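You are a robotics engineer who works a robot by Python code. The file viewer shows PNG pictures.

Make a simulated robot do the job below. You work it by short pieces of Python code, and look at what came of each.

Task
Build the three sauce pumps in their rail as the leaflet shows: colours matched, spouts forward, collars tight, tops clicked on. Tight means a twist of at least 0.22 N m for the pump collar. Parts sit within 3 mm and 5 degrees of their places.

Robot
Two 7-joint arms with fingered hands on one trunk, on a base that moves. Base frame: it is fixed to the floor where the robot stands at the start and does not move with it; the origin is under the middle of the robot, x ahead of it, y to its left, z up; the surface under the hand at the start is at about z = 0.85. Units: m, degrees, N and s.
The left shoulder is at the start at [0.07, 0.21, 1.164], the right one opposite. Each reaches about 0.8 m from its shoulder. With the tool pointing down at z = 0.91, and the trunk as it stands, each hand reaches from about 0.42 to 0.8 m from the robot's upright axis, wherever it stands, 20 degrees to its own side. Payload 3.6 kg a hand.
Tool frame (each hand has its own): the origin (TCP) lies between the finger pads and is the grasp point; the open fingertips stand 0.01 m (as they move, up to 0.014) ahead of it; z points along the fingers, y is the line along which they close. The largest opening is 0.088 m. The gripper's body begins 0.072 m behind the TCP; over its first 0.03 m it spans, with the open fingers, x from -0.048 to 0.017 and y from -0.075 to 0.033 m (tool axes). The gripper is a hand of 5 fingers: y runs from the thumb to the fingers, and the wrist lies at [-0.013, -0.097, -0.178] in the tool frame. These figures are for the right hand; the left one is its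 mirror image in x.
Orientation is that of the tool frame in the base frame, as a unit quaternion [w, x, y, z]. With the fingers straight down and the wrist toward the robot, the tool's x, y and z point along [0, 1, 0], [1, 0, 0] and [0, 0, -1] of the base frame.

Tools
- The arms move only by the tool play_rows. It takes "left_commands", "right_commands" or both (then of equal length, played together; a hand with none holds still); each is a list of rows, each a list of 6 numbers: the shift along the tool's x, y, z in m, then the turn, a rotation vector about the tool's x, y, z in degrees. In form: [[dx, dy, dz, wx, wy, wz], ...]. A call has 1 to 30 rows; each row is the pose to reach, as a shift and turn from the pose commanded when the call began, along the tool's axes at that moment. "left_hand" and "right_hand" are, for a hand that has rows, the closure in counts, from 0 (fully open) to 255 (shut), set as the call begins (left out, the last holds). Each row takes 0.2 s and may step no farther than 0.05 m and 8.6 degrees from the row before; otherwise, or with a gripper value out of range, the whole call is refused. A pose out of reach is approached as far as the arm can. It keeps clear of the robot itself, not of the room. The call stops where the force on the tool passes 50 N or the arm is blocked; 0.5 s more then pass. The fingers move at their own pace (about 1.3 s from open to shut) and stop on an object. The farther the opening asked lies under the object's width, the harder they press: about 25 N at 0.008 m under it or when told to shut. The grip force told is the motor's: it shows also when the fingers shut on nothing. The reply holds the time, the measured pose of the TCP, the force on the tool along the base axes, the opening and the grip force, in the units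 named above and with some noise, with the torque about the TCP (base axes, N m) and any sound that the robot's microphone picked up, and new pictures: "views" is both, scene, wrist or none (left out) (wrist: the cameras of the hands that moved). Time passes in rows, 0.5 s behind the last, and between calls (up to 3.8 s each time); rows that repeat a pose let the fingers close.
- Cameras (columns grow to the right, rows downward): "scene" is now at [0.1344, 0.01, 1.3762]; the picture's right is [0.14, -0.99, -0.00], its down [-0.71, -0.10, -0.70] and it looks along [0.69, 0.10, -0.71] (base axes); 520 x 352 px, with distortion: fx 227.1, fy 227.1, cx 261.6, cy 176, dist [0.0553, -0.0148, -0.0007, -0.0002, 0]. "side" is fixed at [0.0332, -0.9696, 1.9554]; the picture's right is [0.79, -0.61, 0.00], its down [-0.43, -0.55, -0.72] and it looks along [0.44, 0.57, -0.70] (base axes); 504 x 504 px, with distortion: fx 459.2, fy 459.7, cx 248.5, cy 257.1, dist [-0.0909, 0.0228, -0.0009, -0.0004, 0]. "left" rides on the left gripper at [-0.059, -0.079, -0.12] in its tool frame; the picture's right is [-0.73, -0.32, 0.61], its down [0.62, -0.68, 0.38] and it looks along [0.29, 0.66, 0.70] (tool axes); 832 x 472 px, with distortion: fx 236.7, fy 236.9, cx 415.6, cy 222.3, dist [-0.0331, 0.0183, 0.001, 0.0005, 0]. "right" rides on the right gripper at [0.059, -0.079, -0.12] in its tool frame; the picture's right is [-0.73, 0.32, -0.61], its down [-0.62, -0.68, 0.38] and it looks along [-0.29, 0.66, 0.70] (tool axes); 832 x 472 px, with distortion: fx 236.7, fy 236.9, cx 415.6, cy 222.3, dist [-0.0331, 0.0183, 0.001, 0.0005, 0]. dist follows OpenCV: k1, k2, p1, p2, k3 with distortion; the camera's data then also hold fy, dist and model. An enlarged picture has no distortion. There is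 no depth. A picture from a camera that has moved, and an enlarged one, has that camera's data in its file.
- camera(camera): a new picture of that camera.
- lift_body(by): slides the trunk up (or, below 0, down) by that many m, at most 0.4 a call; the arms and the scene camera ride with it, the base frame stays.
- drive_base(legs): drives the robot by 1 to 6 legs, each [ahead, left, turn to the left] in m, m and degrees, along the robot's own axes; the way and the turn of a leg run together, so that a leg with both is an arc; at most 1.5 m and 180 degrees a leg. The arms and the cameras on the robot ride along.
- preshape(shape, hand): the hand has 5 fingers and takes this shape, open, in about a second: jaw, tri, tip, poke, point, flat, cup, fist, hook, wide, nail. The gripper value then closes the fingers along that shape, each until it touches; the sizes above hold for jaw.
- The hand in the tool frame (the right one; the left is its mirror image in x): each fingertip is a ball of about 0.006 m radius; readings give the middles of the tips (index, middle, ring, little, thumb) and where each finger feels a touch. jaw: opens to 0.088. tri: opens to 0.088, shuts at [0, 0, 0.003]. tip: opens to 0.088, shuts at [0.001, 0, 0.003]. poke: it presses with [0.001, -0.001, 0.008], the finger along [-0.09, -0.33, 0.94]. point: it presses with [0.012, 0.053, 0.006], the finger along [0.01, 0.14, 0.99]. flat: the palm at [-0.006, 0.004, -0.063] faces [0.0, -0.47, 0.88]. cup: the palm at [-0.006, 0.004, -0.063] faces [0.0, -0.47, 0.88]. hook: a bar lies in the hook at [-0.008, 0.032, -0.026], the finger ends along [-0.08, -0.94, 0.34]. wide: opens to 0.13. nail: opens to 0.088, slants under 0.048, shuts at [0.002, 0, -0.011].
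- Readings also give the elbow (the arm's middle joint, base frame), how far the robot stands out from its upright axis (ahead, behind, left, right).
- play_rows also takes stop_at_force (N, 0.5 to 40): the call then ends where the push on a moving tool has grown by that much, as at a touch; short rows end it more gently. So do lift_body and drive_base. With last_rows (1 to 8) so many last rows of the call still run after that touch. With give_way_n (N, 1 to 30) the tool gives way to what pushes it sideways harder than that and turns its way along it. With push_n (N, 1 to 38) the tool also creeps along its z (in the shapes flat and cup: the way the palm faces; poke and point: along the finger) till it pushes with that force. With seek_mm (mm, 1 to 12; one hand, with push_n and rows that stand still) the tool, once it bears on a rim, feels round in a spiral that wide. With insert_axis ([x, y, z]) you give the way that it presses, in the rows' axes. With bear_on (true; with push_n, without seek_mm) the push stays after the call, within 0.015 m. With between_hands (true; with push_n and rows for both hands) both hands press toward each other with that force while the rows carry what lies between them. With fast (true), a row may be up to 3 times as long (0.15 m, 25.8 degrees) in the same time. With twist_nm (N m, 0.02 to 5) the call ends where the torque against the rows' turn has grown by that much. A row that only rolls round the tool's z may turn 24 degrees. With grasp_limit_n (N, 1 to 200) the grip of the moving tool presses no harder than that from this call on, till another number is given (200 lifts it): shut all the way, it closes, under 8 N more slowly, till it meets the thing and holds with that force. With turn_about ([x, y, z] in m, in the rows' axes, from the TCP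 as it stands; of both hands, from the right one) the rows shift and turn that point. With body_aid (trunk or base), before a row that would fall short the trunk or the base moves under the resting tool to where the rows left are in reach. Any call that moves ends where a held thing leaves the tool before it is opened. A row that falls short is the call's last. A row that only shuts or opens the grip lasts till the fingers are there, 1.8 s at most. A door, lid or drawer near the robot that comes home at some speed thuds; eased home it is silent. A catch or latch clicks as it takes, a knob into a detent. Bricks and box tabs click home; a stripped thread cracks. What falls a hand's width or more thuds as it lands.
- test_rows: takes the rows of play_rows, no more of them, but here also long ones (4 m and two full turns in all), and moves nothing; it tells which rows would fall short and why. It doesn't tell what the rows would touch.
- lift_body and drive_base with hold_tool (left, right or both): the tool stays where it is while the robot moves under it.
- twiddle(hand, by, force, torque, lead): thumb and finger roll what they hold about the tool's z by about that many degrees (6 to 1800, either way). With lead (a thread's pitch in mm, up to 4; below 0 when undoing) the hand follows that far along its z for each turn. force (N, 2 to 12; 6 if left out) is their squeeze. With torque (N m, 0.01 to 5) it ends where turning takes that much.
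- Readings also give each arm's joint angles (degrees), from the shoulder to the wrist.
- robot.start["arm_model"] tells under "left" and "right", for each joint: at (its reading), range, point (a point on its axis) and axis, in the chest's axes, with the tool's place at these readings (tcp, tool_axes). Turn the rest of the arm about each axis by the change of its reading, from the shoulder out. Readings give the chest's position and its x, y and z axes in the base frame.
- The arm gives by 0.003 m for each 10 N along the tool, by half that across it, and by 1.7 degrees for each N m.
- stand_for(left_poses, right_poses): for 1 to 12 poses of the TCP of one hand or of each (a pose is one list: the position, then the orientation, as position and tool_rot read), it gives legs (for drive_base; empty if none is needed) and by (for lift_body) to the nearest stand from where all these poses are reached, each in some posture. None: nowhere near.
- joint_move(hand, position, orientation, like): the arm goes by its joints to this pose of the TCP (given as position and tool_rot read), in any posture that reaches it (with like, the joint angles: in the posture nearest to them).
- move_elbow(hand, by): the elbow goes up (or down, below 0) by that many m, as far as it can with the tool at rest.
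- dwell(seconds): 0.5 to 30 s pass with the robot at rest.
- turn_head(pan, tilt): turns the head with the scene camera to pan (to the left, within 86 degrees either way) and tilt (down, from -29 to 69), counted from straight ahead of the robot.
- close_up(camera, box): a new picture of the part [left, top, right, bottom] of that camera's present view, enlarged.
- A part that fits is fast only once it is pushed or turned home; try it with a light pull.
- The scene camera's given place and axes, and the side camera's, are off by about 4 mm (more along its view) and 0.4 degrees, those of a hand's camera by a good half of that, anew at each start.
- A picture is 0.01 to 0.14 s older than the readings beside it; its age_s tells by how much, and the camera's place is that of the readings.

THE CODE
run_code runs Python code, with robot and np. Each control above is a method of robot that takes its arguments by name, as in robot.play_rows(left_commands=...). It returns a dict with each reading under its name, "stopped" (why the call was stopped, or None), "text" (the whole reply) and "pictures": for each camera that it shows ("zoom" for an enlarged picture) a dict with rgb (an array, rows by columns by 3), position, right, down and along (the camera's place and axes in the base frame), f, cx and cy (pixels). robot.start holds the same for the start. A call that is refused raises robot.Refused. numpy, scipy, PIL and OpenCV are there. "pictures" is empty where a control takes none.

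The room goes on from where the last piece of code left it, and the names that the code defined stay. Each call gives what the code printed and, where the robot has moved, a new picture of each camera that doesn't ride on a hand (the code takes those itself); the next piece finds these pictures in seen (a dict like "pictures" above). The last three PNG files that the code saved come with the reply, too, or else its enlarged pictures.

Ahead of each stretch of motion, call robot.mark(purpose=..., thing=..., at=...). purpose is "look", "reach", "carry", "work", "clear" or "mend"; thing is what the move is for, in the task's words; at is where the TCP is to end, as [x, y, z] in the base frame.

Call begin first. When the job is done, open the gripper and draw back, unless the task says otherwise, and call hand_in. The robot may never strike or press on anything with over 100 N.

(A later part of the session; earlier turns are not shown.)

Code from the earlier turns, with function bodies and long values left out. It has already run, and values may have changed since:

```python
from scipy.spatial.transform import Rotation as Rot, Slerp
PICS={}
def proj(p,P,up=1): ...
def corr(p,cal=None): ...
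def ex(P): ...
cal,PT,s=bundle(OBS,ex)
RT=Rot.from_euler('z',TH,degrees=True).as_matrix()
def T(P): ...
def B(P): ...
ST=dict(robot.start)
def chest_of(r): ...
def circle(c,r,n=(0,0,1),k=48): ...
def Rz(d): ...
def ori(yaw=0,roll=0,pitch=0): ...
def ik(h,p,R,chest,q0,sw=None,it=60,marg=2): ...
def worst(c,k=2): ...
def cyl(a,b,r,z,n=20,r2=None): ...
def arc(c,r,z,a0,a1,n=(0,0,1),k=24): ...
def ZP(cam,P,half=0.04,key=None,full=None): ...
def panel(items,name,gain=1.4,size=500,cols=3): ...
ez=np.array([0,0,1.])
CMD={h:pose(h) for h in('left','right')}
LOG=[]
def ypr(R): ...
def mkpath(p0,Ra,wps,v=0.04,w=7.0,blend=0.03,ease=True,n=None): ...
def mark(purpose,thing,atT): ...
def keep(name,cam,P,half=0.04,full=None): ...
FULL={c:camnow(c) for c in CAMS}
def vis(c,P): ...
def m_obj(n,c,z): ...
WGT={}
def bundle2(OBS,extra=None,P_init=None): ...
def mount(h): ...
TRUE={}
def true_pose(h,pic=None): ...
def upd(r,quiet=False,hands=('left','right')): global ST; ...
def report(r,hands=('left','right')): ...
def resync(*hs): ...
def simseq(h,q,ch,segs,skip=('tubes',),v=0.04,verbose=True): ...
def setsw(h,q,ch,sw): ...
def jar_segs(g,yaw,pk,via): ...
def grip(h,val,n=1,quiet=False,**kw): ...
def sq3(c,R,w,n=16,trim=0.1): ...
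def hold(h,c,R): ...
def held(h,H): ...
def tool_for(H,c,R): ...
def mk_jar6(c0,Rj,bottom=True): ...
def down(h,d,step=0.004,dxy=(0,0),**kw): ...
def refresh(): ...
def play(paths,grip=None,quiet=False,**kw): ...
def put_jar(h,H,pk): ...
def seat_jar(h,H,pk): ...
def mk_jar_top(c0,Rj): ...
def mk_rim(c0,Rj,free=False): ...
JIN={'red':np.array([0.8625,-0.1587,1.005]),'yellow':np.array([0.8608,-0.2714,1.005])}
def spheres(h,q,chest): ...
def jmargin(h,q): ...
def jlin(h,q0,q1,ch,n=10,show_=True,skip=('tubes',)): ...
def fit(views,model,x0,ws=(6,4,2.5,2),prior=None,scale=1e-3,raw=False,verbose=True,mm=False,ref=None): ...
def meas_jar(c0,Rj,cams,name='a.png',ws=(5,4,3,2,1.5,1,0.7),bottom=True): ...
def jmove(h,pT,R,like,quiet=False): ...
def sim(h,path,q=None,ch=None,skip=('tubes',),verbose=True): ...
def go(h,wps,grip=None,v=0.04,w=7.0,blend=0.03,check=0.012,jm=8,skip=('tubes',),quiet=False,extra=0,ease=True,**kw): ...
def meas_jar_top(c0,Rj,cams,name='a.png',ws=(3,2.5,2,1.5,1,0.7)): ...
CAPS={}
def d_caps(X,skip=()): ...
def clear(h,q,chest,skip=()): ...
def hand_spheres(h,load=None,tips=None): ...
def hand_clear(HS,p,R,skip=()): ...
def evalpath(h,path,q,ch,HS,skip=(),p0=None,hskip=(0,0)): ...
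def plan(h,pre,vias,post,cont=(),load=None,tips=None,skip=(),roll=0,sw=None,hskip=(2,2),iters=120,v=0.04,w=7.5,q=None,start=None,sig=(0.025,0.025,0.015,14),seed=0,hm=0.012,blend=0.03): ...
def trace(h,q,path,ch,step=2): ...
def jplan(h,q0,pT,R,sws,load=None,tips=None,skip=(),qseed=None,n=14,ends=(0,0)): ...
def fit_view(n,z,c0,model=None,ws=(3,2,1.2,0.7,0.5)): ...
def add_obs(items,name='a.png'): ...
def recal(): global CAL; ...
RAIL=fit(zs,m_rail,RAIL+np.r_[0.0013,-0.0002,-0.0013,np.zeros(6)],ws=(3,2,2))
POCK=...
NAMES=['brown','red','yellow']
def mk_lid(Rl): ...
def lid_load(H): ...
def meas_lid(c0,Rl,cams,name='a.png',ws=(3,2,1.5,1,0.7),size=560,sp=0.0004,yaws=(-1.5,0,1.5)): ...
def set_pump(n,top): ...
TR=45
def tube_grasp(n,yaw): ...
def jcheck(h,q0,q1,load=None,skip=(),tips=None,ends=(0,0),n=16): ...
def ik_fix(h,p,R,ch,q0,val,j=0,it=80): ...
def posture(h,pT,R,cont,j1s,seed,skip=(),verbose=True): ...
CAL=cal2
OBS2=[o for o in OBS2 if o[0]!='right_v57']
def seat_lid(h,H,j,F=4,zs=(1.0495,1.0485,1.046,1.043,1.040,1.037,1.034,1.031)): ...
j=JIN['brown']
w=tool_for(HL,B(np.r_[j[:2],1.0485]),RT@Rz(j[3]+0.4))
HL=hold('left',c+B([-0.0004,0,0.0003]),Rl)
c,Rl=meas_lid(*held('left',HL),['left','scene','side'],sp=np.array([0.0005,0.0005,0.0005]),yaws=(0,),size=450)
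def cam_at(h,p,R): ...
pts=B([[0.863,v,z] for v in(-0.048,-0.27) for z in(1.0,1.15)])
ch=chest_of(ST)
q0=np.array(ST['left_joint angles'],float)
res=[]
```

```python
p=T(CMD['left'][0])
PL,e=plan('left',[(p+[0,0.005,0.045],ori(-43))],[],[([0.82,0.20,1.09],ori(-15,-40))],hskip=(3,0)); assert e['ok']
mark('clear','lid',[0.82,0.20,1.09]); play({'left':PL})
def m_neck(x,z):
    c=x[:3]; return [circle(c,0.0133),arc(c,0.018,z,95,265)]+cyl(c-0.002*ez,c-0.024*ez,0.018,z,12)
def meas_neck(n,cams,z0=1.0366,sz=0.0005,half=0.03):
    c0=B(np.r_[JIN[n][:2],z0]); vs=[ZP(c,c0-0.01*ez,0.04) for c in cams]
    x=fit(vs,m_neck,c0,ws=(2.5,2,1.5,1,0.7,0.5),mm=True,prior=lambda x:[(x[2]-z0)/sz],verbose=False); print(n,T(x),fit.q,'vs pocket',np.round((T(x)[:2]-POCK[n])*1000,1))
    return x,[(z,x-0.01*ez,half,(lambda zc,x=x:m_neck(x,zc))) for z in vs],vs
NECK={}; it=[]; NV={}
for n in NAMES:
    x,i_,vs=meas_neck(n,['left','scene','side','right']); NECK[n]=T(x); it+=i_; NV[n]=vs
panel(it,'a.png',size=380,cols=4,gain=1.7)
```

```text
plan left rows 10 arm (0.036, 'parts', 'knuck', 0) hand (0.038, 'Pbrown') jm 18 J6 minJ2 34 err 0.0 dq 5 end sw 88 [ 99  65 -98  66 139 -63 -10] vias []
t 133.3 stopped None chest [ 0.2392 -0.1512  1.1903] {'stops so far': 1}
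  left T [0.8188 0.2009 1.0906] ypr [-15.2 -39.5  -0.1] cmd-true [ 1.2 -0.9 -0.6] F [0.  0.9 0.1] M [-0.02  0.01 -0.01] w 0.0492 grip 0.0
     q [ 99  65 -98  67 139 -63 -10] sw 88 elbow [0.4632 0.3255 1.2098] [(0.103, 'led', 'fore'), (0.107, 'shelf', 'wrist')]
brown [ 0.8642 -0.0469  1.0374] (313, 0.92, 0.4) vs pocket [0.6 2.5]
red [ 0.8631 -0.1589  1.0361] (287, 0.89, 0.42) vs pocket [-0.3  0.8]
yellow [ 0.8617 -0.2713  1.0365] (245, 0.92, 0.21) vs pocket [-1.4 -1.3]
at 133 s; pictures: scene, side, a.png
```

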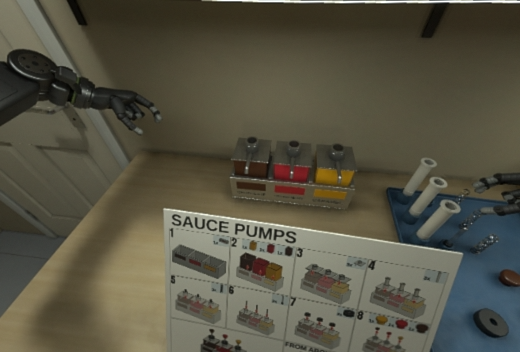

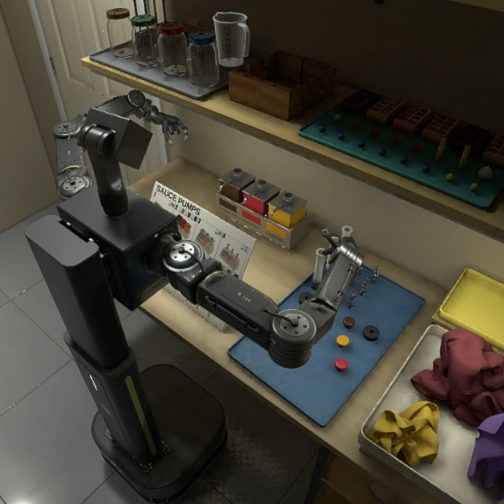

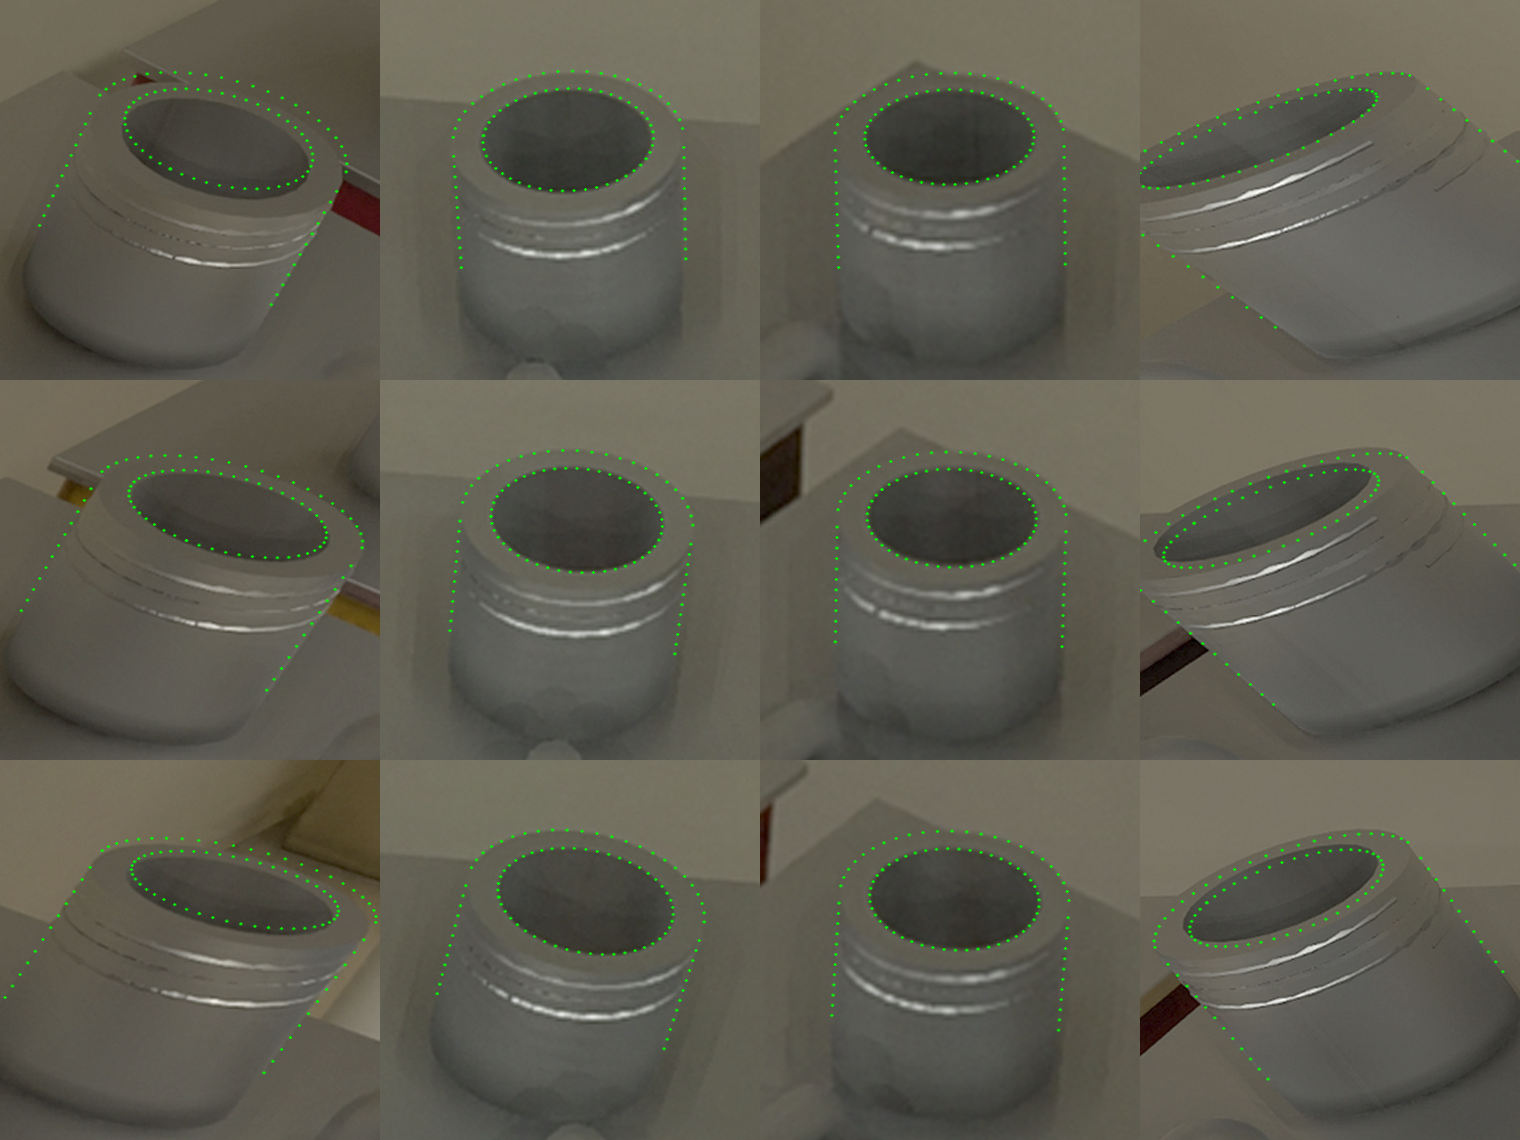

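```python
for n in NAMES:
    for z in NV[n]:
        x=fit_view('n',z,B(NECK[n]),model=lambda x,zz:[circle(x[:3],0.0133)],ws=(2.5,1.8,1.2,0.7,0.5)); k=f"{z['cam']}_N{n}"; PICS[k]=z
        OBS2.append((k,'N'+n,tuple(proj(corr(z),x)[0]))); WGT[k]=0.15
def ex2(P):
    z=np.array([P['N'+n][2] for n in NAMES]); return ex(P)+list((z-z.mean())/0.0003)
cal2,PT2,s,out=bundle2(OBS2,ex2); print('rms',np.sqrt(np.mean(s.fun**2)))
for c in cal2: print(c,np.round(cal2[c][:3]*1000,2),np.round(np.degrees(cal2[c][3:]),3),'was',np.round(CAL[c][:3]*1000,2),np.round(np.degrees(CAL[c][3:]),3))
print([(k,out[k][0][0],out[k][1].ravel().tolist()) for k in out if k in WGT and (np.abs(out[k][1]).max()>0.3 or '_N' in k)])
shift=T(np.mean([PT2[n]-PT[n] for n in('rBL','rFR','rBR')],0)); print('shift',shift,T(PT2['t1']-PT['t1']))
CAL=cal2; PT.update(PT2)
for n in NAMES: JIN[n][:3]+=shift; POCK[n]=POCK[n]+shift[:2]; NECK[n]=T(PT['N'+n]); print(n,NECK[n],np.round((NECK[n][:2]-POCK[n])*1000,1))
RAIL[:3]+=shift
for n in('t1','t2','t3','p1','p2','p3'): CAPS[n]=(*T(PT[n])[:2],)+CAPS[n][2:]
def mk_tube(n0,parts=('top','body')):
    "x: top centre, tilt about base x,y (*0.1)"
    def m(x,z):
        n=Rot.from_rotvec([x[3]*10,x[4]*10,0]).as_matrix()@n0; c=x[:3]; L=[]
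        if 'top' in parts: L+=[circle(c,0.0103,n,30),arc(c,0.0172,z,100,260,n,16)]
        L+=cyl(c-0.04*n,c-parts_len[0]*n,0.0125,z,24)
        if 'foot' in parts: L+=[arc(c-TL*n,0.0125,z,-70,70,n,14)]
        return L
    return m
parts_len=[0.115]; TL=0.152
def meas_tube(c0,n0,cams,name='a.png',parts=('top','body'),ln=0.115,ws=(3,2,1.5,1,0.6),size=500,sz=0.002):
    parts_len[0]=ln; vs=[ZP(c,np.array([c0,c0-0.15*n0]),0.03) for c in cams]; m=mk_tube(n0,parts)
    x=fit(vs,m,np.r_[c0,0,0],ws=ws,mm=True,prior=lambda x:[(x[2]-c0[2])/sz],verbose=False); n=Rot.from_rotvec([x[3]*10,x[4]*10,0]).as_matrix()@n0
    if name: panel([(z,x[:3]-0.075*n,0.1,(lambda zc:m(x,zc))) for z in vs],name,size=size,gain=1.4)
    print('tube top',T(x[:3]),'axis',np.round(np.degrees(T(n)[:2]),2),'foot',T(x[:3]-TL*n),fit.q); return x[:3],n
refresh(); g,R=tube_grasp('t1',-15); pre=g-0.03*T(R[:,2])
mark('reach','tube',g); resync('right')
path=mkpath(*CMD['right'],[(pre,R),(g,R)],v=0.018,blend=0.01); e=evalpath('right',path,ST['right_joint angles'],chest_of(ST),hand_spheres('right'),('t1',),CMD['right']); print(e['W'],e['H'],e['JM'])
if e['H'][0]>0.003 and e['W'][0]>0.0:
    play({'right':path},grip={'right':135})
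    c,n=meas_tube(PT['t1'],ez,['right','scene','side'])
    print('axis in tool at TCP height',TRUE['right'][1].T@(c-0.021*n-TRUE['right'][0]),ST['right_fingertips'])
```

```text
rms 0.9667315987071217
scene [ 2.82 -3.44  0.79] [ 0.131 -0.156  0.284] was [ 2.17 -3.15  1.16] [ 0.116 -0.148  0.276]
side [0.18 0.34 3.22] [-0.13  -0.01  -0.044] was [0.19 0.4  3.21] [-0.141 -0.02  -0.045]
left [-1.12 -0.64  3.74] [ 0.054 -0.113 -0.161] was [-0.23  0.57  4.37] [ 0.088 -0.257 -0.115]
right [-1.04 -2.05 -0.36] [-0.111 -0.178  0.05 ] was [-1.21 -1.95  0.09] [-0.103 -0.241  0.06 ]
[('scene_v4', 'nB', [-0.02, -0.38]), ('right_v6', 'nC', [0.11, -0.55]), ('right_v9', 'cA', [0.03, -0.48]), ('right_v11', 'cB', [0.07, -0.59]), ('right_v14', 'cC', [0.08, -0.39]), ('left_v22', 't1', [-0.04, 1.46]), ('right_v23', 't1', [0.05, 0.5]), ('right_v54', 't1', [-0.01, -0.9]), ('right_v55', 't2', [0.01, -0.57]), ('right_v56', 't3', [0.07, -0.42]), ('left_Nbrown', 'Nbrown', [-0.27, -0.4]), ('scene_Nbrown', 'Nbrown', [0.09, 0.12]), ('side_Nbrown', 'Nbrown', [0.04, 0.21]), ('right_Nbrown', 'Nbrown', [-0.07, 0.02]), ('left_Nred', 'Nred', [0.02, -0.14]), ('scene_Nred', 'Nred', [-0.04, -0.05]), ('side_Nred', 'Nred', [-0.08, -0.03]), ('right_Nred', 'Nred', [0.04, 0.15]), ('left_Nyellow', 'Nyellow', [0.12, -0.0]), ('scene_Nyellow', 'Nyellow', [-0.34, -0.23]), ('side_Nyellow', 'Nyellow', [-0.06, -0.13]), ('right_Nyellow', 'Nyellow', [0.3, 0.11])]
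shift [-0.0006 -0.0007  0.0012] [-0.0002 -0.0004  0.0008]
brown [ 0.8646 -0.0471  1.0373] [1.6 3. ]
red [ 0.8628 -0.1595  1.0373] [-0.  1.]
yellow [ 0.8618 -0.2716  1.0373] [-0.8 -0.8]
(0.043, 'parts', 'knuck', 5) (0.014008354633060079, 't2') (np.float64(33.09977396532605), 4)
t 135.0 stopped None chest [ 0.2393 -0.151   1.1903] {'stops so far': 1}
  right T [ 0.7241 -0.4948  0.9901] ypr [-15.  45.   0.] cmd-true [ 1.8  0.  -0.5] F [ 0.4 -0.2  0.6] M [0.   0.01 0.  ] w 0.0407 grip 0.0
     q [  91   92 -106  112  103  -21   36] sw -81 elbow [ 0.3178 -0.6721  1.1838] [(0.015, 'parts', 'knuck'), (0.129, 'leaf', 'cam')]
tube top [ 0.7265 -0.4926  1.0084] axis [ 0.03 -0.06] foot [ 0.7264 -0.4925  0.8564] (204, 0.88, 0.2)
axis in tool at TCP height [0.     0.0017 0.0039] [[0.0073, 0.0256, 0.0034], [-0.0075, 0.0264, 0.0033], [-0.0215, -0.0064, -0.0448], [-0.0293, -0.008, -0.0511], [-0.0002, -0.0268, 0.003]]
at 135 s; pictures: scene, side, a.png
```

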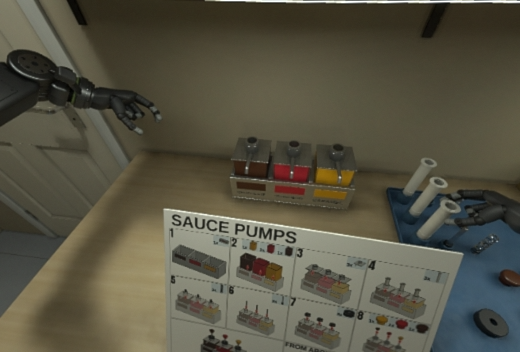

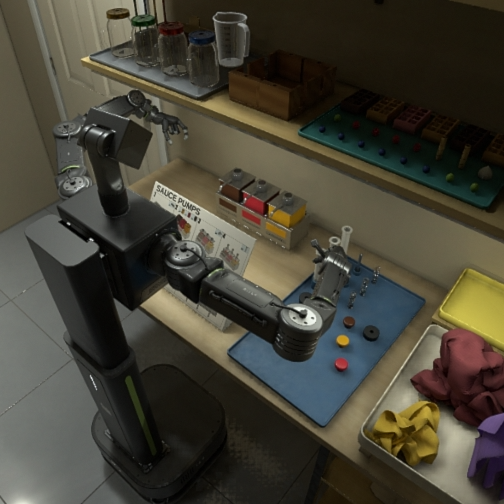

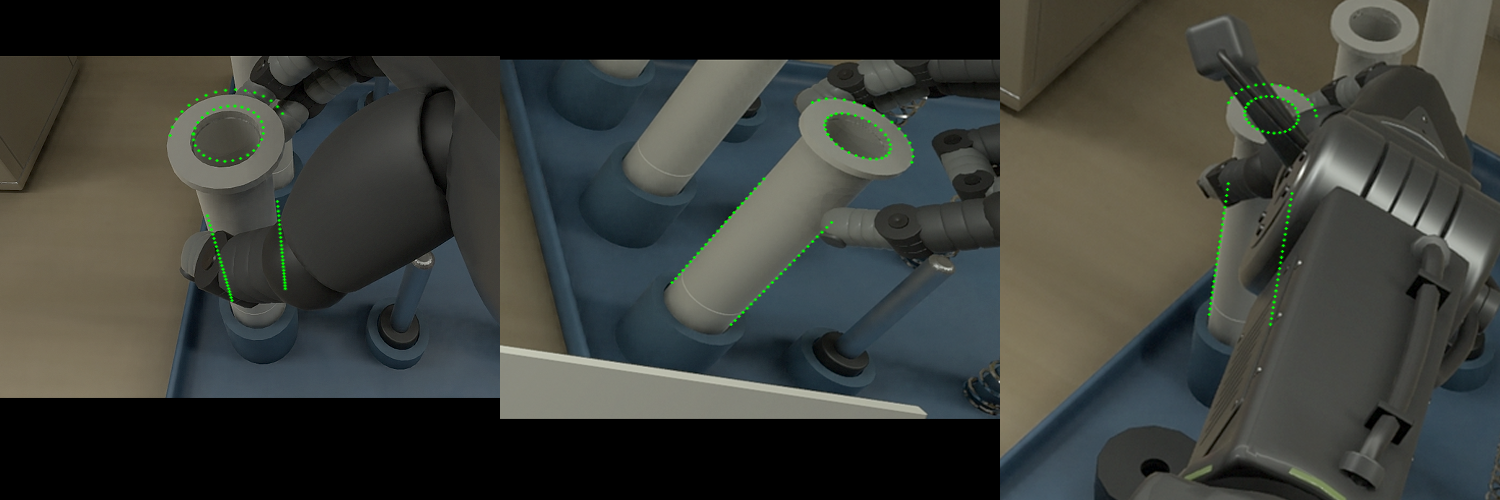

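```python
r=grip('right',255,grasp_limit_n=12); print(r['right_fingertips'])
def tube_load(H):
    c,R=H; return [(c-R[:,2]*t,0.0135) for t in(0.04,0.08,0.11,0.139)]
def Rn(n): 
    ax=np.cross(ez,n); return Rot.from_rotvec(ax/max(np.linalg.norm(ax),1e-9)*np.arcsin(min(1,np.linalg.norm(ax)))).as_matrix()
def tool_axi(H,cT,yaw,roll=0):
    "tool pose that puts the held axis upright with its reference point at cT (table)"
    R=ori(yaw,roll); n=R@H[1][:,2]; R=Rn(n).T@R; return T(B(cT)-R@H[0]),R
HT=hold('right',PT['t1'],np.eye(3)); CAPS.pop('t1')
nk=NECK['brown']; YT=20
tgt=tool_axi(HT,nk+[0,0,TL+0.009],YT,TR); print(tgt[0]); p=T(CMD['right'][0]); R=CMD['right'][1]
PR,e=plan('right',[(p+[0,0,0.075],R)],[[0.735,-0.40,1.14,0],[0.80,-0.22,1.183,15]],[(tgt[0]+[-0.008,-0.02,0.002],tgt[1]),tgt],cont=[(tgt[0]-[0,0,0.13],tgt[1])],roll=TR,load=tube_load(HT),hm=0.009,iters=70,hskip=(3,3),sig=(0.02,0.02,0.008,8),blend=0.02)
```

```text
t 136.4 stopped None chest [ 0.2393 -0.151   1.1903] {'left_mean force': [0.06, 0.09, -0.07], 'right_mean force': [-0.16, 0.06, 0.06], 'right_touch': [[0.0082, 0.0123, 0.0038], [-0.0059, 0.0112, 0.0055], None, None, [-0.0003, -0.0115, 0.002]], 'stops so far': 1}
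  right T [ 0.7241 -0.495   0.99  ] ypr [-15.   44.9   0. ] cmd-true [ 1.8  0.2 -0.5] F [ 1.   0.1 -0.2] M [-0.01 -0.02  0.03] w 0.0182 grip 12.4
     q [  91   92 -106  112  103  -22   36] sw -81 elbow [ 0.3178 -0.6721  1.1838] [(0.015, 'parts', 'knuck'), (0.129, 'leaf', 'cam')]
[[0.0079, 0.0158, 0.0036], [-0.0065, 0.0141, 0.0034], [-0.0216, -0.0052, -0.0488], [-0.031, -0.0065, -0.0526], [-0.0002, -0.0163, 0.0015]]
[ 0.8639 -0.0503  1.1799]
  plan right rows 17 arm (0.029, 'shelf', 'wrist', 11) hand (0.01, 'spr') jm 31 J4 minJ2 13 err 0.0 dq 9 end sw 83 [104  13 -94  61 121 -43  35] vias [[0.761, -0.37, 1.145, 13.041], [0.737, -0.196, 1.182, 31.878]]
at 136 s; pictures: scene, side
```

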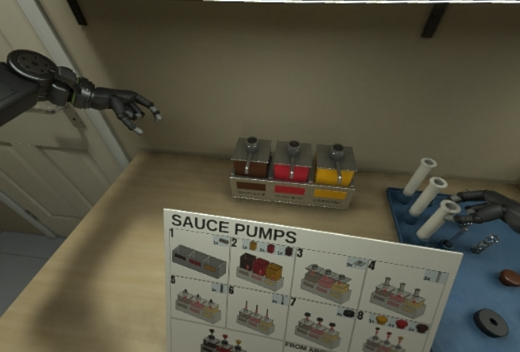

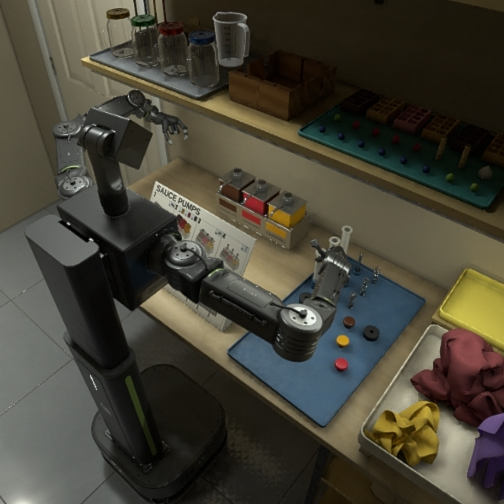

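```python
HT=(np.array([HT[0][0],0.0,HT[0][2]]),HT[1])
tgt=tool_axi(HT,nk+[0,0,TL+0.010],YT,TR)
PR,e=plan('right',[(p+[0,0,0.075],R)],[[0.75,-0.37,1.145,12],[0.735,-0.19,1.182,28]],[(tgt[0]+[-0.03,-0.02,0.002],tgt[1]),tgt],cont=[(tgt[0]-[0,0,0.13],tgt[1])],roll=TR,load=tube_load(HT),iters=0,hskip=(3,3),blend=0.02)
assert e['ok']
mark('carry','tube',tgt[0]-[0,0,0.127]); play({'right':PR+[PR[-1]]})
def joint_fit(cams,zoomP,half,model,x0,prior,ws=(3,2,1.5,1,0.7,0.5),sig={'right':0.0012,'left':0.0004,'scene':0.0003,'side':0.0003},views=None):
    "model(x,z) in world; every camera gets its own small shift"
    vs=views or [ZP(c,zoomP,half) for c in cams]; k=len(x0); ci={c:i for i,c in enumerate(cams)}
    def m(x,z):
        d=x[k+3*ci[z['cam']]:k+3*ci[z['cam']]+3]; return [l+d for l in model(x[:k],z)]
    x=fit(vs,m,np.r_[x0,np.zeros(3*len(cams))],ws=ws,mm=True,verbose=False,prior=lambda x:np.r_[prior(x[:k]),np.concatenate([x[k+3*i:k+3*i+3]/sig[c] for i,c in enumerate(cams)])])
    return x[:k],vs,(lambda zc:m(x,zc)),x[k:].reshape(-1,3)
def tube_over(n,H,cams=('left','scene','right'),name='a.png',ws=(4,3,2,1.5,1,0.7,0.5),inside=False):
    c0,Rh=held('right',H); n0=Rh[:,2]; nk=B(NECK[n])
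    def model(x,z):
        nn=Rot.from_rotvec([x[3]*10,x[4]*10,0]).as_matrix()@n0; c=x[:3]; L=[]
        ln=min(TL-0.004,c0[2]-nk[2]-0.012)
        if z['cam']=='right': L+=[circle(c,0.0103,nn,30),arc(c,0.0172,z,100,260,nn,16)]
        else: L+=[arc(c,0.0172,z,100,260,nn,16)] if z['cam']!='left' else []
        if z['cam']!='right':
            L+=cyl(c-0.045*nn,c-ln*nn,0.0125,z,26)
            if not inside: L+=[arc(c-x[7]*nn,0.0122,z,-60,60,nn,12)]
            k_=np.r_[x[5:7],nk[2]]; L+=[arc(k_,0.0133,z,-100,100,k=22)]+cyl(k_-0.002*ez,k_-0.022*ez,0.018,z,10)
        return L
    x,vs,mf,d=joint_fit(list(cams),np.array([c0,nk]),0.035,model,np.r_[c0,0,0,nk[:2],TL],lambda x:np.r_[(x[2]-c0[2])/0.001,(x[5:7]-nk[:2])/0.0004,(x[7]-TL)/0.001],ws=ws)
    nn=Rot.from_rotvec([x[3]*10,x[4]*10,0]).as_matrix()@n0; c=x[:3]; k_=np.r_[x[5:7],nk[2]]; at=c-nn*(c[2]-k_[2])/nn[2]
    print('tube top',T(c),'axis',np.round(np.degrees(T(nn)[:2]),2),'len',round(x[7],4),'foot z',round(c[2]-x[7],4),'axis-neck mm',np.round(T(at-k_)[:2]*1000,2),'neck',T(k_),fit.q,np.round(T(d)*1000,1).tolist())
    if name: panel([(z,(c+k_)/2,0.11,mf) for z in vs]+[(z,k_+0.008*ez,0.032,mf) for z in vs],name,size=430,gain=1.6,cols=len(vs))
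    return c,nn,T(k_)
c,nn,k_=tube_over('brown',HT)
```

```text
plan right rows 17 arm (0.026, 'led', 'wrist', 10) hand (0.013, 'spr') jm 31 J4 minJ2 13 err 0.0 dq 9 end sw 85 [103  13 -92  60 120 -44  36] vias [[0.75, -0.37, 1.145, 12.0], [0.735, -0.19, 1.182, 28.0]]
t 141.4 stopped None chest [ 0.2418 -0.1496  1.1906] {'right_touch': [[0.008, 0.0122, 0.0042], [-0.0064, 0.0107, 0.0058], None, None, [0.0019, -0.0119, 0.0038]], 'stops so far': 1}
  right T [ 0.8624 -0.0521  1.1819] ypr [19.8 44.7  0.3] cmd-true [ 3.1  2.3 -1. ] F [-0.2 -0.8 -0.9] M [-0.01 -0.01 -0.03] w 0.0169 grip 11.6
     q [103  14 -92  63 118 -44  38] sw -84 elbow [ 0.6045 -0.4078  1.2616] [(0.027, 'shelf', 'wrist'), (0.035, 'led', 'link4')]
tube top [ 0.8636 -0.0497  1.1994] axis [ 1.79 -2.77] len 0.1506 foot z 1.0488 axis-neck mm [-6.75  5.5 ] neck [ 0.8652 -0.0473  1.0373] (275, 0.89, 0.24) [[1.2, -0.6, 0.1], [0.1, 0.5, -0.0], [-2.0, 0.2, 0.5]]
at 141 s; pictures: scene, side, a.png
```

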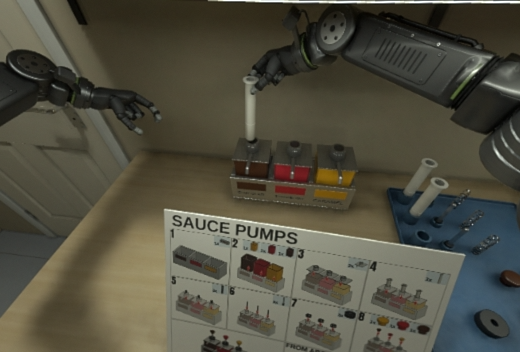

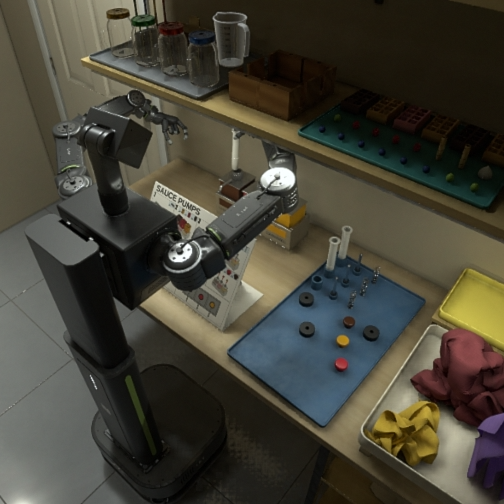

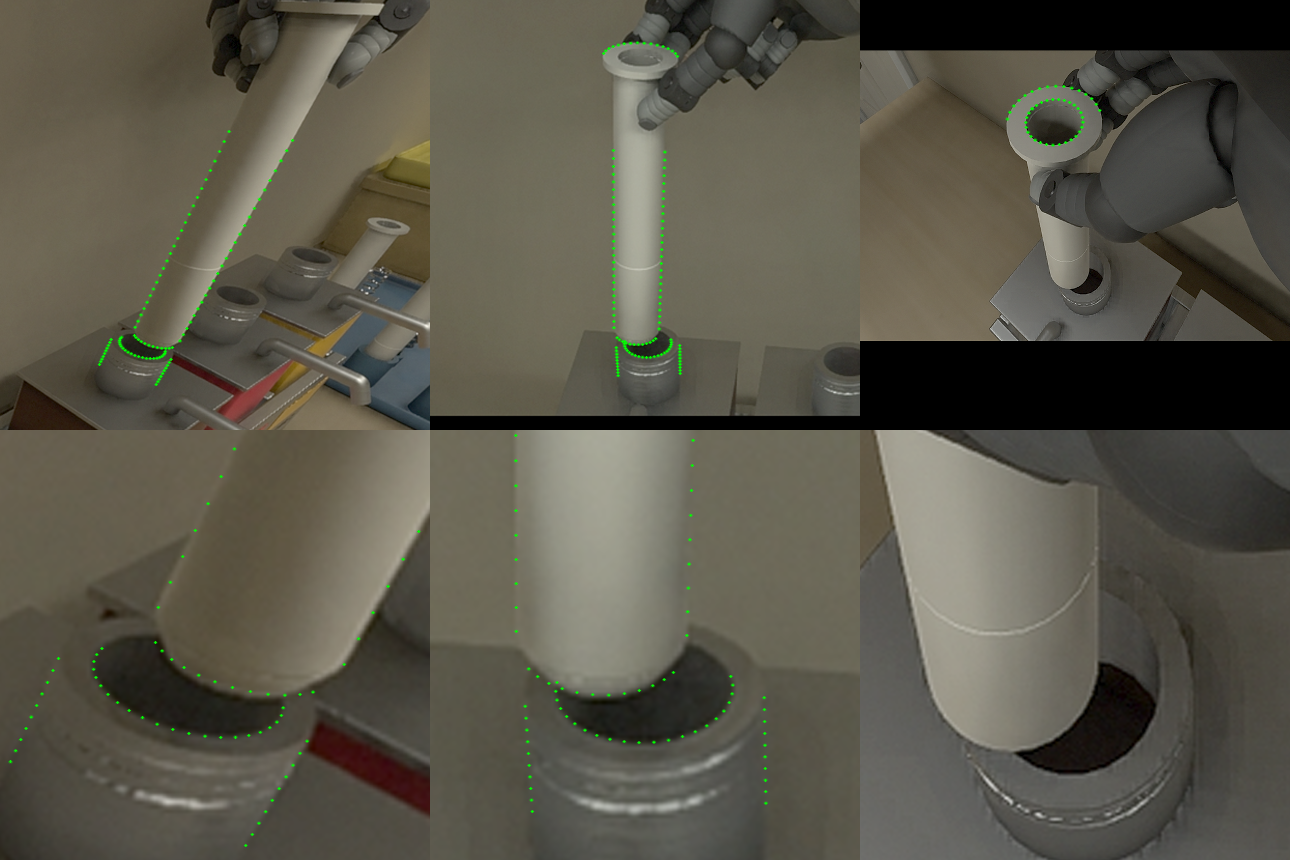

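```python
TL=0.1508
def align_axi(c,nn,cT,n=3,h='right',extra=1,quiet=True,**kw):
    "turn the held axis upright and bring its reference point to cT"
    resync(h); p,R=TRUE[h]; Q=Rn(nn).T; R2=Q@R; p2=B(cT)-Q@(c-p)
    path=mkpath(p,R,[(T(p2),R2)],n=n,ease=False); return play({h:path+[path[-1]]*extra},quiet=quiet,**kw)
HT=hold('right',c,Rn(nn)); NECK['brown'][:2]=0.5*(NECK['brown'][:2]+k_[:2])
align_axi(c,nn,k_+[0,0,TL+0.004],n=4)
c,nn,k_=tube_over('brown',HT,ws=(2.5,2,1.5,1,0.7,0.5))
```

```text
tube top [ 0.8642 -0.0473  1.1929] axis [-0.78 -1.36] len 0.1521 foot z 1.0408 axis-neck mm [1.41 3.61] neck [ 0.8649 -0.0472  1.0373] (238, 0.89, 0.24) [[1.4, -0.6, 0.1], [0.1, 0.2, 0.1], [-1.8, -0.9, 0.2]]
at 143 s; pictures: scene, side, a.png
```

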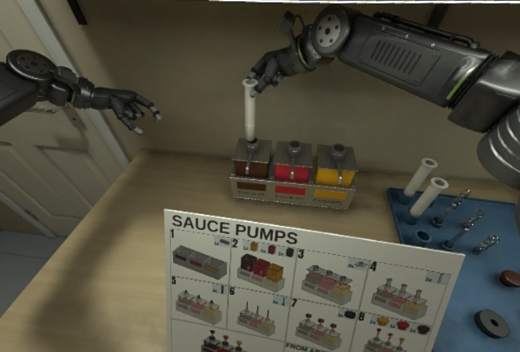

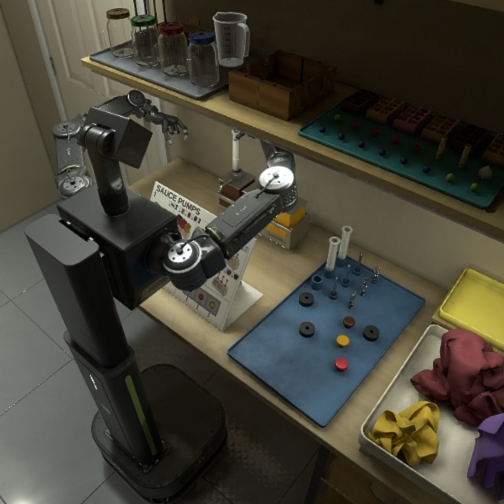

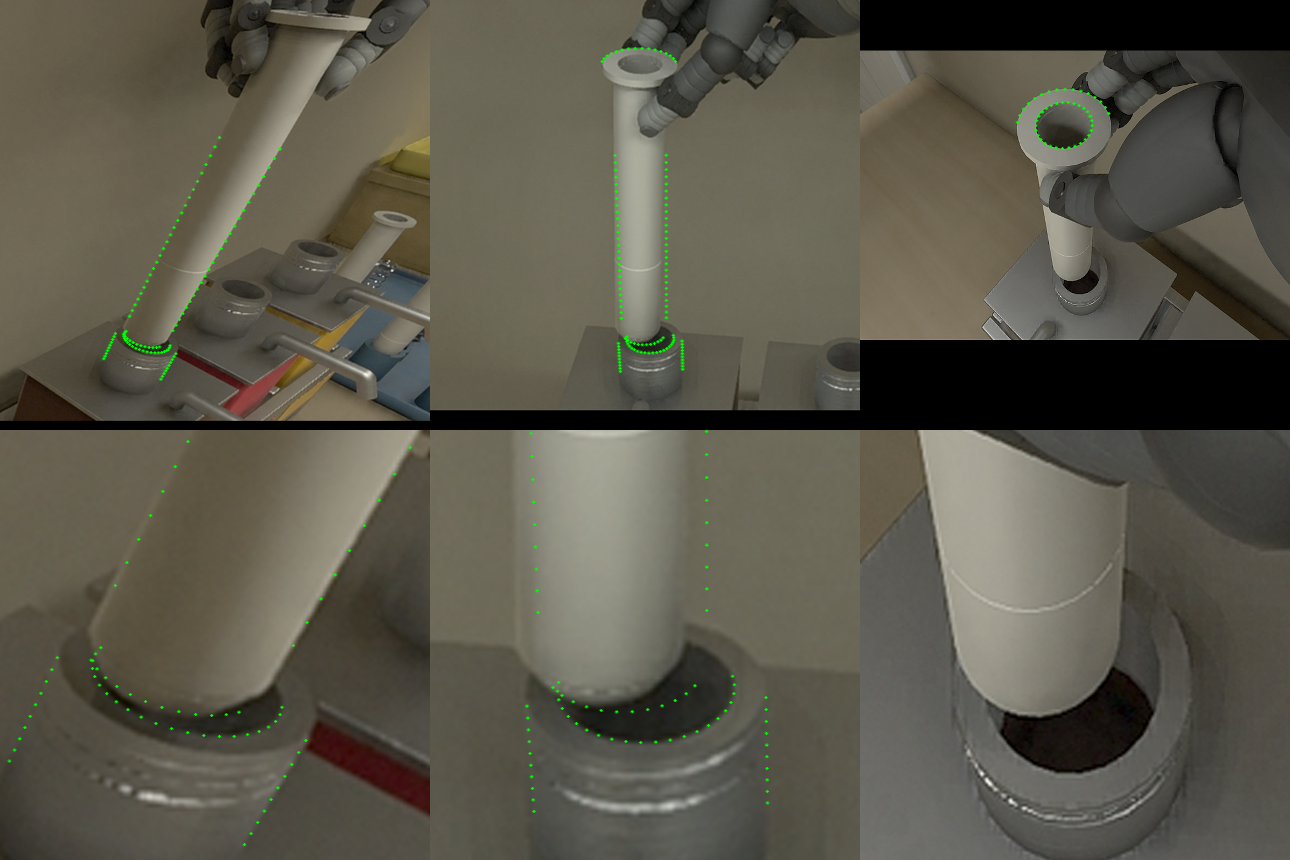

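```python
H0=HT; HT=hold('right',c,Rn(Rot.from_rotvec(B([np.radians(1.2),0,0])).as_matrix()@nn))
c,nn,k_=tube_over('brown',HT,ws=(4,3,3,2,1.5,1,0.7,0.5)); HT=hold('right',c,Rn(nn))
report(LOG[-1],('right',)); print(ST['right_fingertips'])
print('axis in tool before',H0[1][:,2],H0[0],'now',HT[1][:,2],HT[0], np.degrees(np.arctan2(H0[1][0,2],-H0[1][2,2])),np.degrees(np.arctan2(HT[1][0,2],-HT[1][2,2])))
```

```text
tube top [ 0.8644 -0.0477  1.193 ] axis [-0.28 -2.95] len 0.1497 foot z 1.0433 axis-neck mm [0.2  7.51] neck [ 0.865  -0.0472  1.0373] (275, 0.87, 0.25) [[1.6, -1.3, -0.0], [0.1, 0.1, 0.0], [-1.8, -0.4, -0.3]]
t 142.6 stopped None chest [ 0.2418 -0.1496  1.1906] {'right_touch': [[0.0075, 0.0114, 0.0032], [-0.0052, 0.011, 0.0052], None, None, [0.0014, -0.0115, 0.0025]], 'stops so far': 1}
  right T [ 0.8647 -0.0506  1.1745] ypr [20.8 41.9 -1.2] cmd-true [-0.1 -0.   0.2] F [ 1.3  0.3 -1.3] M [ 0.01 -0.02  0.02] w 0.0165 grip 12.4
     q [104  14 -93  63 116 -43  38] sw -83 elbow [ 0.6035 -0.4077  1.2625] [(0.028, 'shelf', 'wrist'), (0.033, 'led', 'link4')]
[[0.0078, 0.0143, 0.0033], [-0.0072, 0.0127, 0.0032], [-0.0221, -0.0043, -0.0546], [-0.0306, -0.0053, -0.0594], [0.0005, -0.016, 0.0034]]
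axis in tool before [ 0.6629  0.0096 -0.7486] [ 0.0137  0.0019 -0.0111] now [ 0.6325 -0.0068 -0.7745] [ 0.0144  0.001  -0.0119] 41.52375072992831 39.23475755013978
at 143 s; pictures: a.png
```

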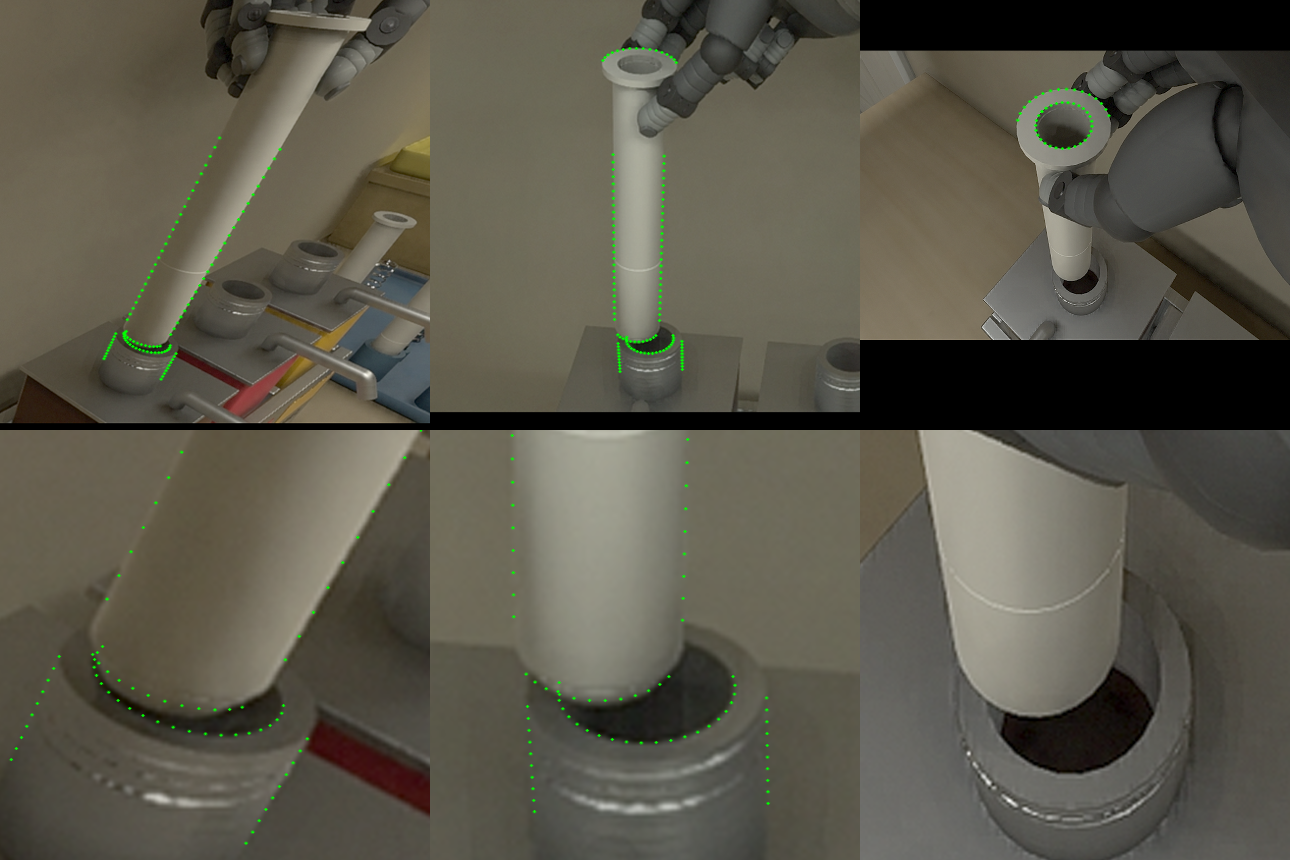

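```python
def shift(h,dT,n=2,extra=1,quiet=True,sync=True,**kw):
    if sync: resync(h)
    p,R=CMD[h]; path=[(p+B(dT)*(i+1)/n,R) for i in range(n)]; return play({h:path+[path[-1]]*extra},quiet=quiet,**kw)
foot=T(c-TL*nn); d=np.r_[k_[:2]-foot[:2],1.0403-foot[2]]; print(d)
shift('right',d)
c,nn,k_=tube_over('brown',HT,ws=(4,3,3,2,1.5,1,0.7,0.5)); HT=hold('right',c,Rn(nn)); print(np.degrees(np.arctan2(HT[1][0,2],-HT[1][2,2])))
```

```text
[-0.0002 -0.0072 -0.0021]
tube top [ 0.864 -0.054  1.191] axis [-0.34 -2.91] len 0.1494 foot z 1.0416 axis-neck mm [-0.01  1.11] neck [ 0.8649 -0.0473  1.0373] (275, 0.95, 0.21) [[1.6, -0.6, 0.1], [0.1, 0.4, -0.0], [-0.5, -1.6, 1.6]]
39.281999814547795
at 143 s; pictures: scene, side, a.png
```

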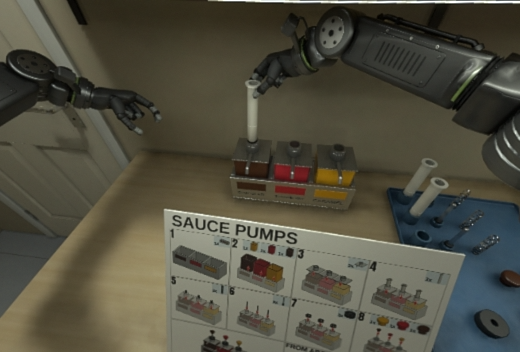

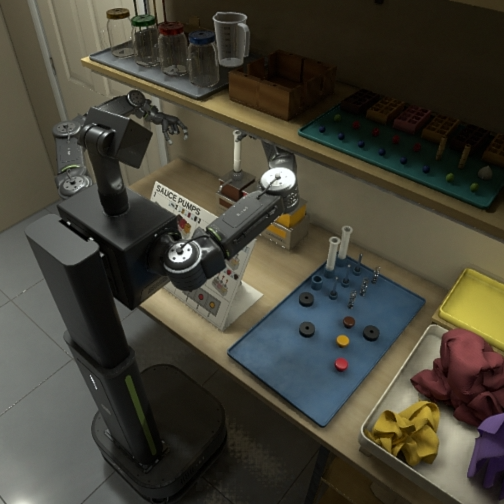

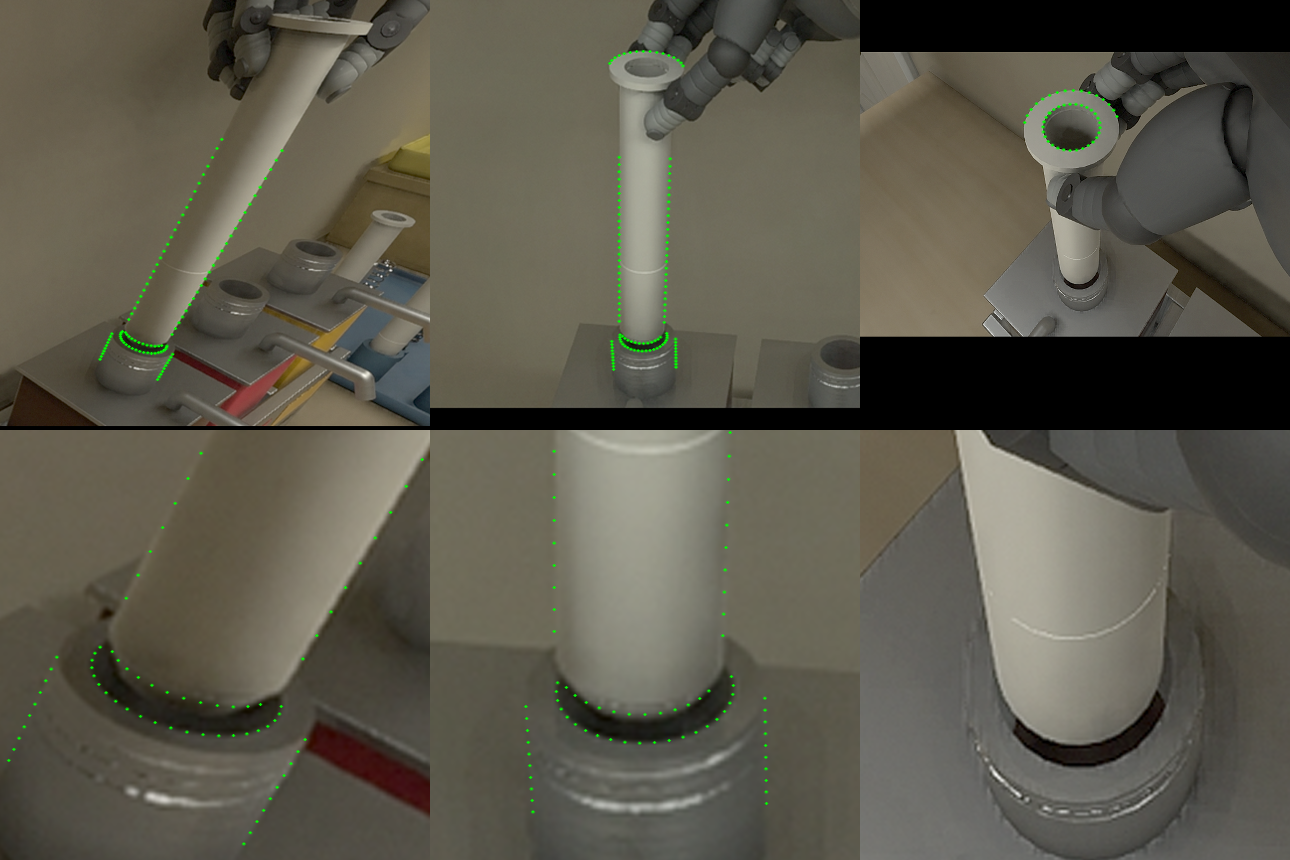

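```python
def feed(c,nn,k_,L,zend,first=0.036,F=4,h='right',z_mouth=None,straight=(0.008,0.03),step=0.004):
    "c,nn: measured top and axis; brings foot over k_, enters, centres the grasp over the hole"
    resync(h); p,R=CMD[h]; foot=T(c-L*nn); zm=z_mouth or k_[2]; gap=foot[2]-zm; d0=k_[:2]-foot[:2]
    gp=T(c-nn*(c[2]-p[2])/nn[2]); d1=k_[:2]-gp[:2]; path=[]
    for dz in np.r_[gap*0.3,gap*0.7,np.arange(gap+0.001,gap+first,step)]:
        t=np.clip((dz-gap-straight[0])/(straight[1]-straight[0]),0,1); path.append((p+B(np.r_[d0*(1-t)+d1*t,-dz]),R))
    r=play({h:path},stop_at_force=F)
    if r['stopped'] or zend is None: return r
    p,R=CMD[h]; return go(h,[(np.r_[T(p)[:2],zend],R)],v=0.02,check=0.0,skip=tuple(CAPS))
r=feed(c,nn,k_,TL,1.055)
c,nn,k_=tube_over('brown',HT,inside=True,ws=(3,2,1.5,1,0.7)) if r['stopped'] else (c,nn,k_)
if not r['stopped']: panel([(ZP(cm,B(NECK['brown']),0.06),B(NECK['brown'])+0.01*ez,0.055,None) for cm in('left','scene','right')],'a.png',size=430,gain=1.6)
```

```text
t 146.0 stopped None chest [ 0.2422 -0.1496  1.1873] {'right_touch': [[0.0079, 0.011, 0.0025], [-0.0041, 0.0092, 0.0065], None, None, [0.0006, -0.0119, 0.0032]], 'stops so far': 1}
  right T [ 0.8665 -0.0514  1.1374] ypr [20.8 41.9 -1.2] cmd-true [-0.1 -0.8  0.9] F [-0.8 -0.2 -1.7] M [-0.01  0.01 -0.03] w 0.0167 grip 11.7
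     q [102  14 -96  66 116 -39  38] sw -81 elbow [ 0.6063 -0.4131  1.2484] [(0.057, 'led', 'link4'), (0.065, 'leaf', 'upper')]
  sim right rows 6 worst (0.036, 'leaf', 'upper', 5) jmargin 37.5 J2 minJ2 15 err 0.0 end q [ 94  15 -99  66 114 -31  35] sw -81 elbow [ 0.6111 -0.412   1.2041]
t 147.8 stopped None chest [ 0.2432 -0.1484  1.1935] {'right_touch': [[0.0081, 0.0109, 0.0031], [-0.0043, 0.0099, 0.0053], None, None, [0.0009, -0.0115, 0.0027]], 'stops so far': 1}
  right T [ 0.8673 -0.0515  1.0525] ypr [20.8 41.9 -1.1] cmd-true [-0.8 -0.7  2.5] F [0.1 0.2 0. ] M [ 0.01 -0.   -0.03] w 0.0168 grip 12.6
     q [ 93  15 -99  67 112 -31  36] sw -81 elbow [ 0.6136 -0.4162  1.2066] [(0.036, 'parts', 'knuck'), (0.039, 'leaf', 'upper')]
at 148 s; pictures: scene, side, a.png
```

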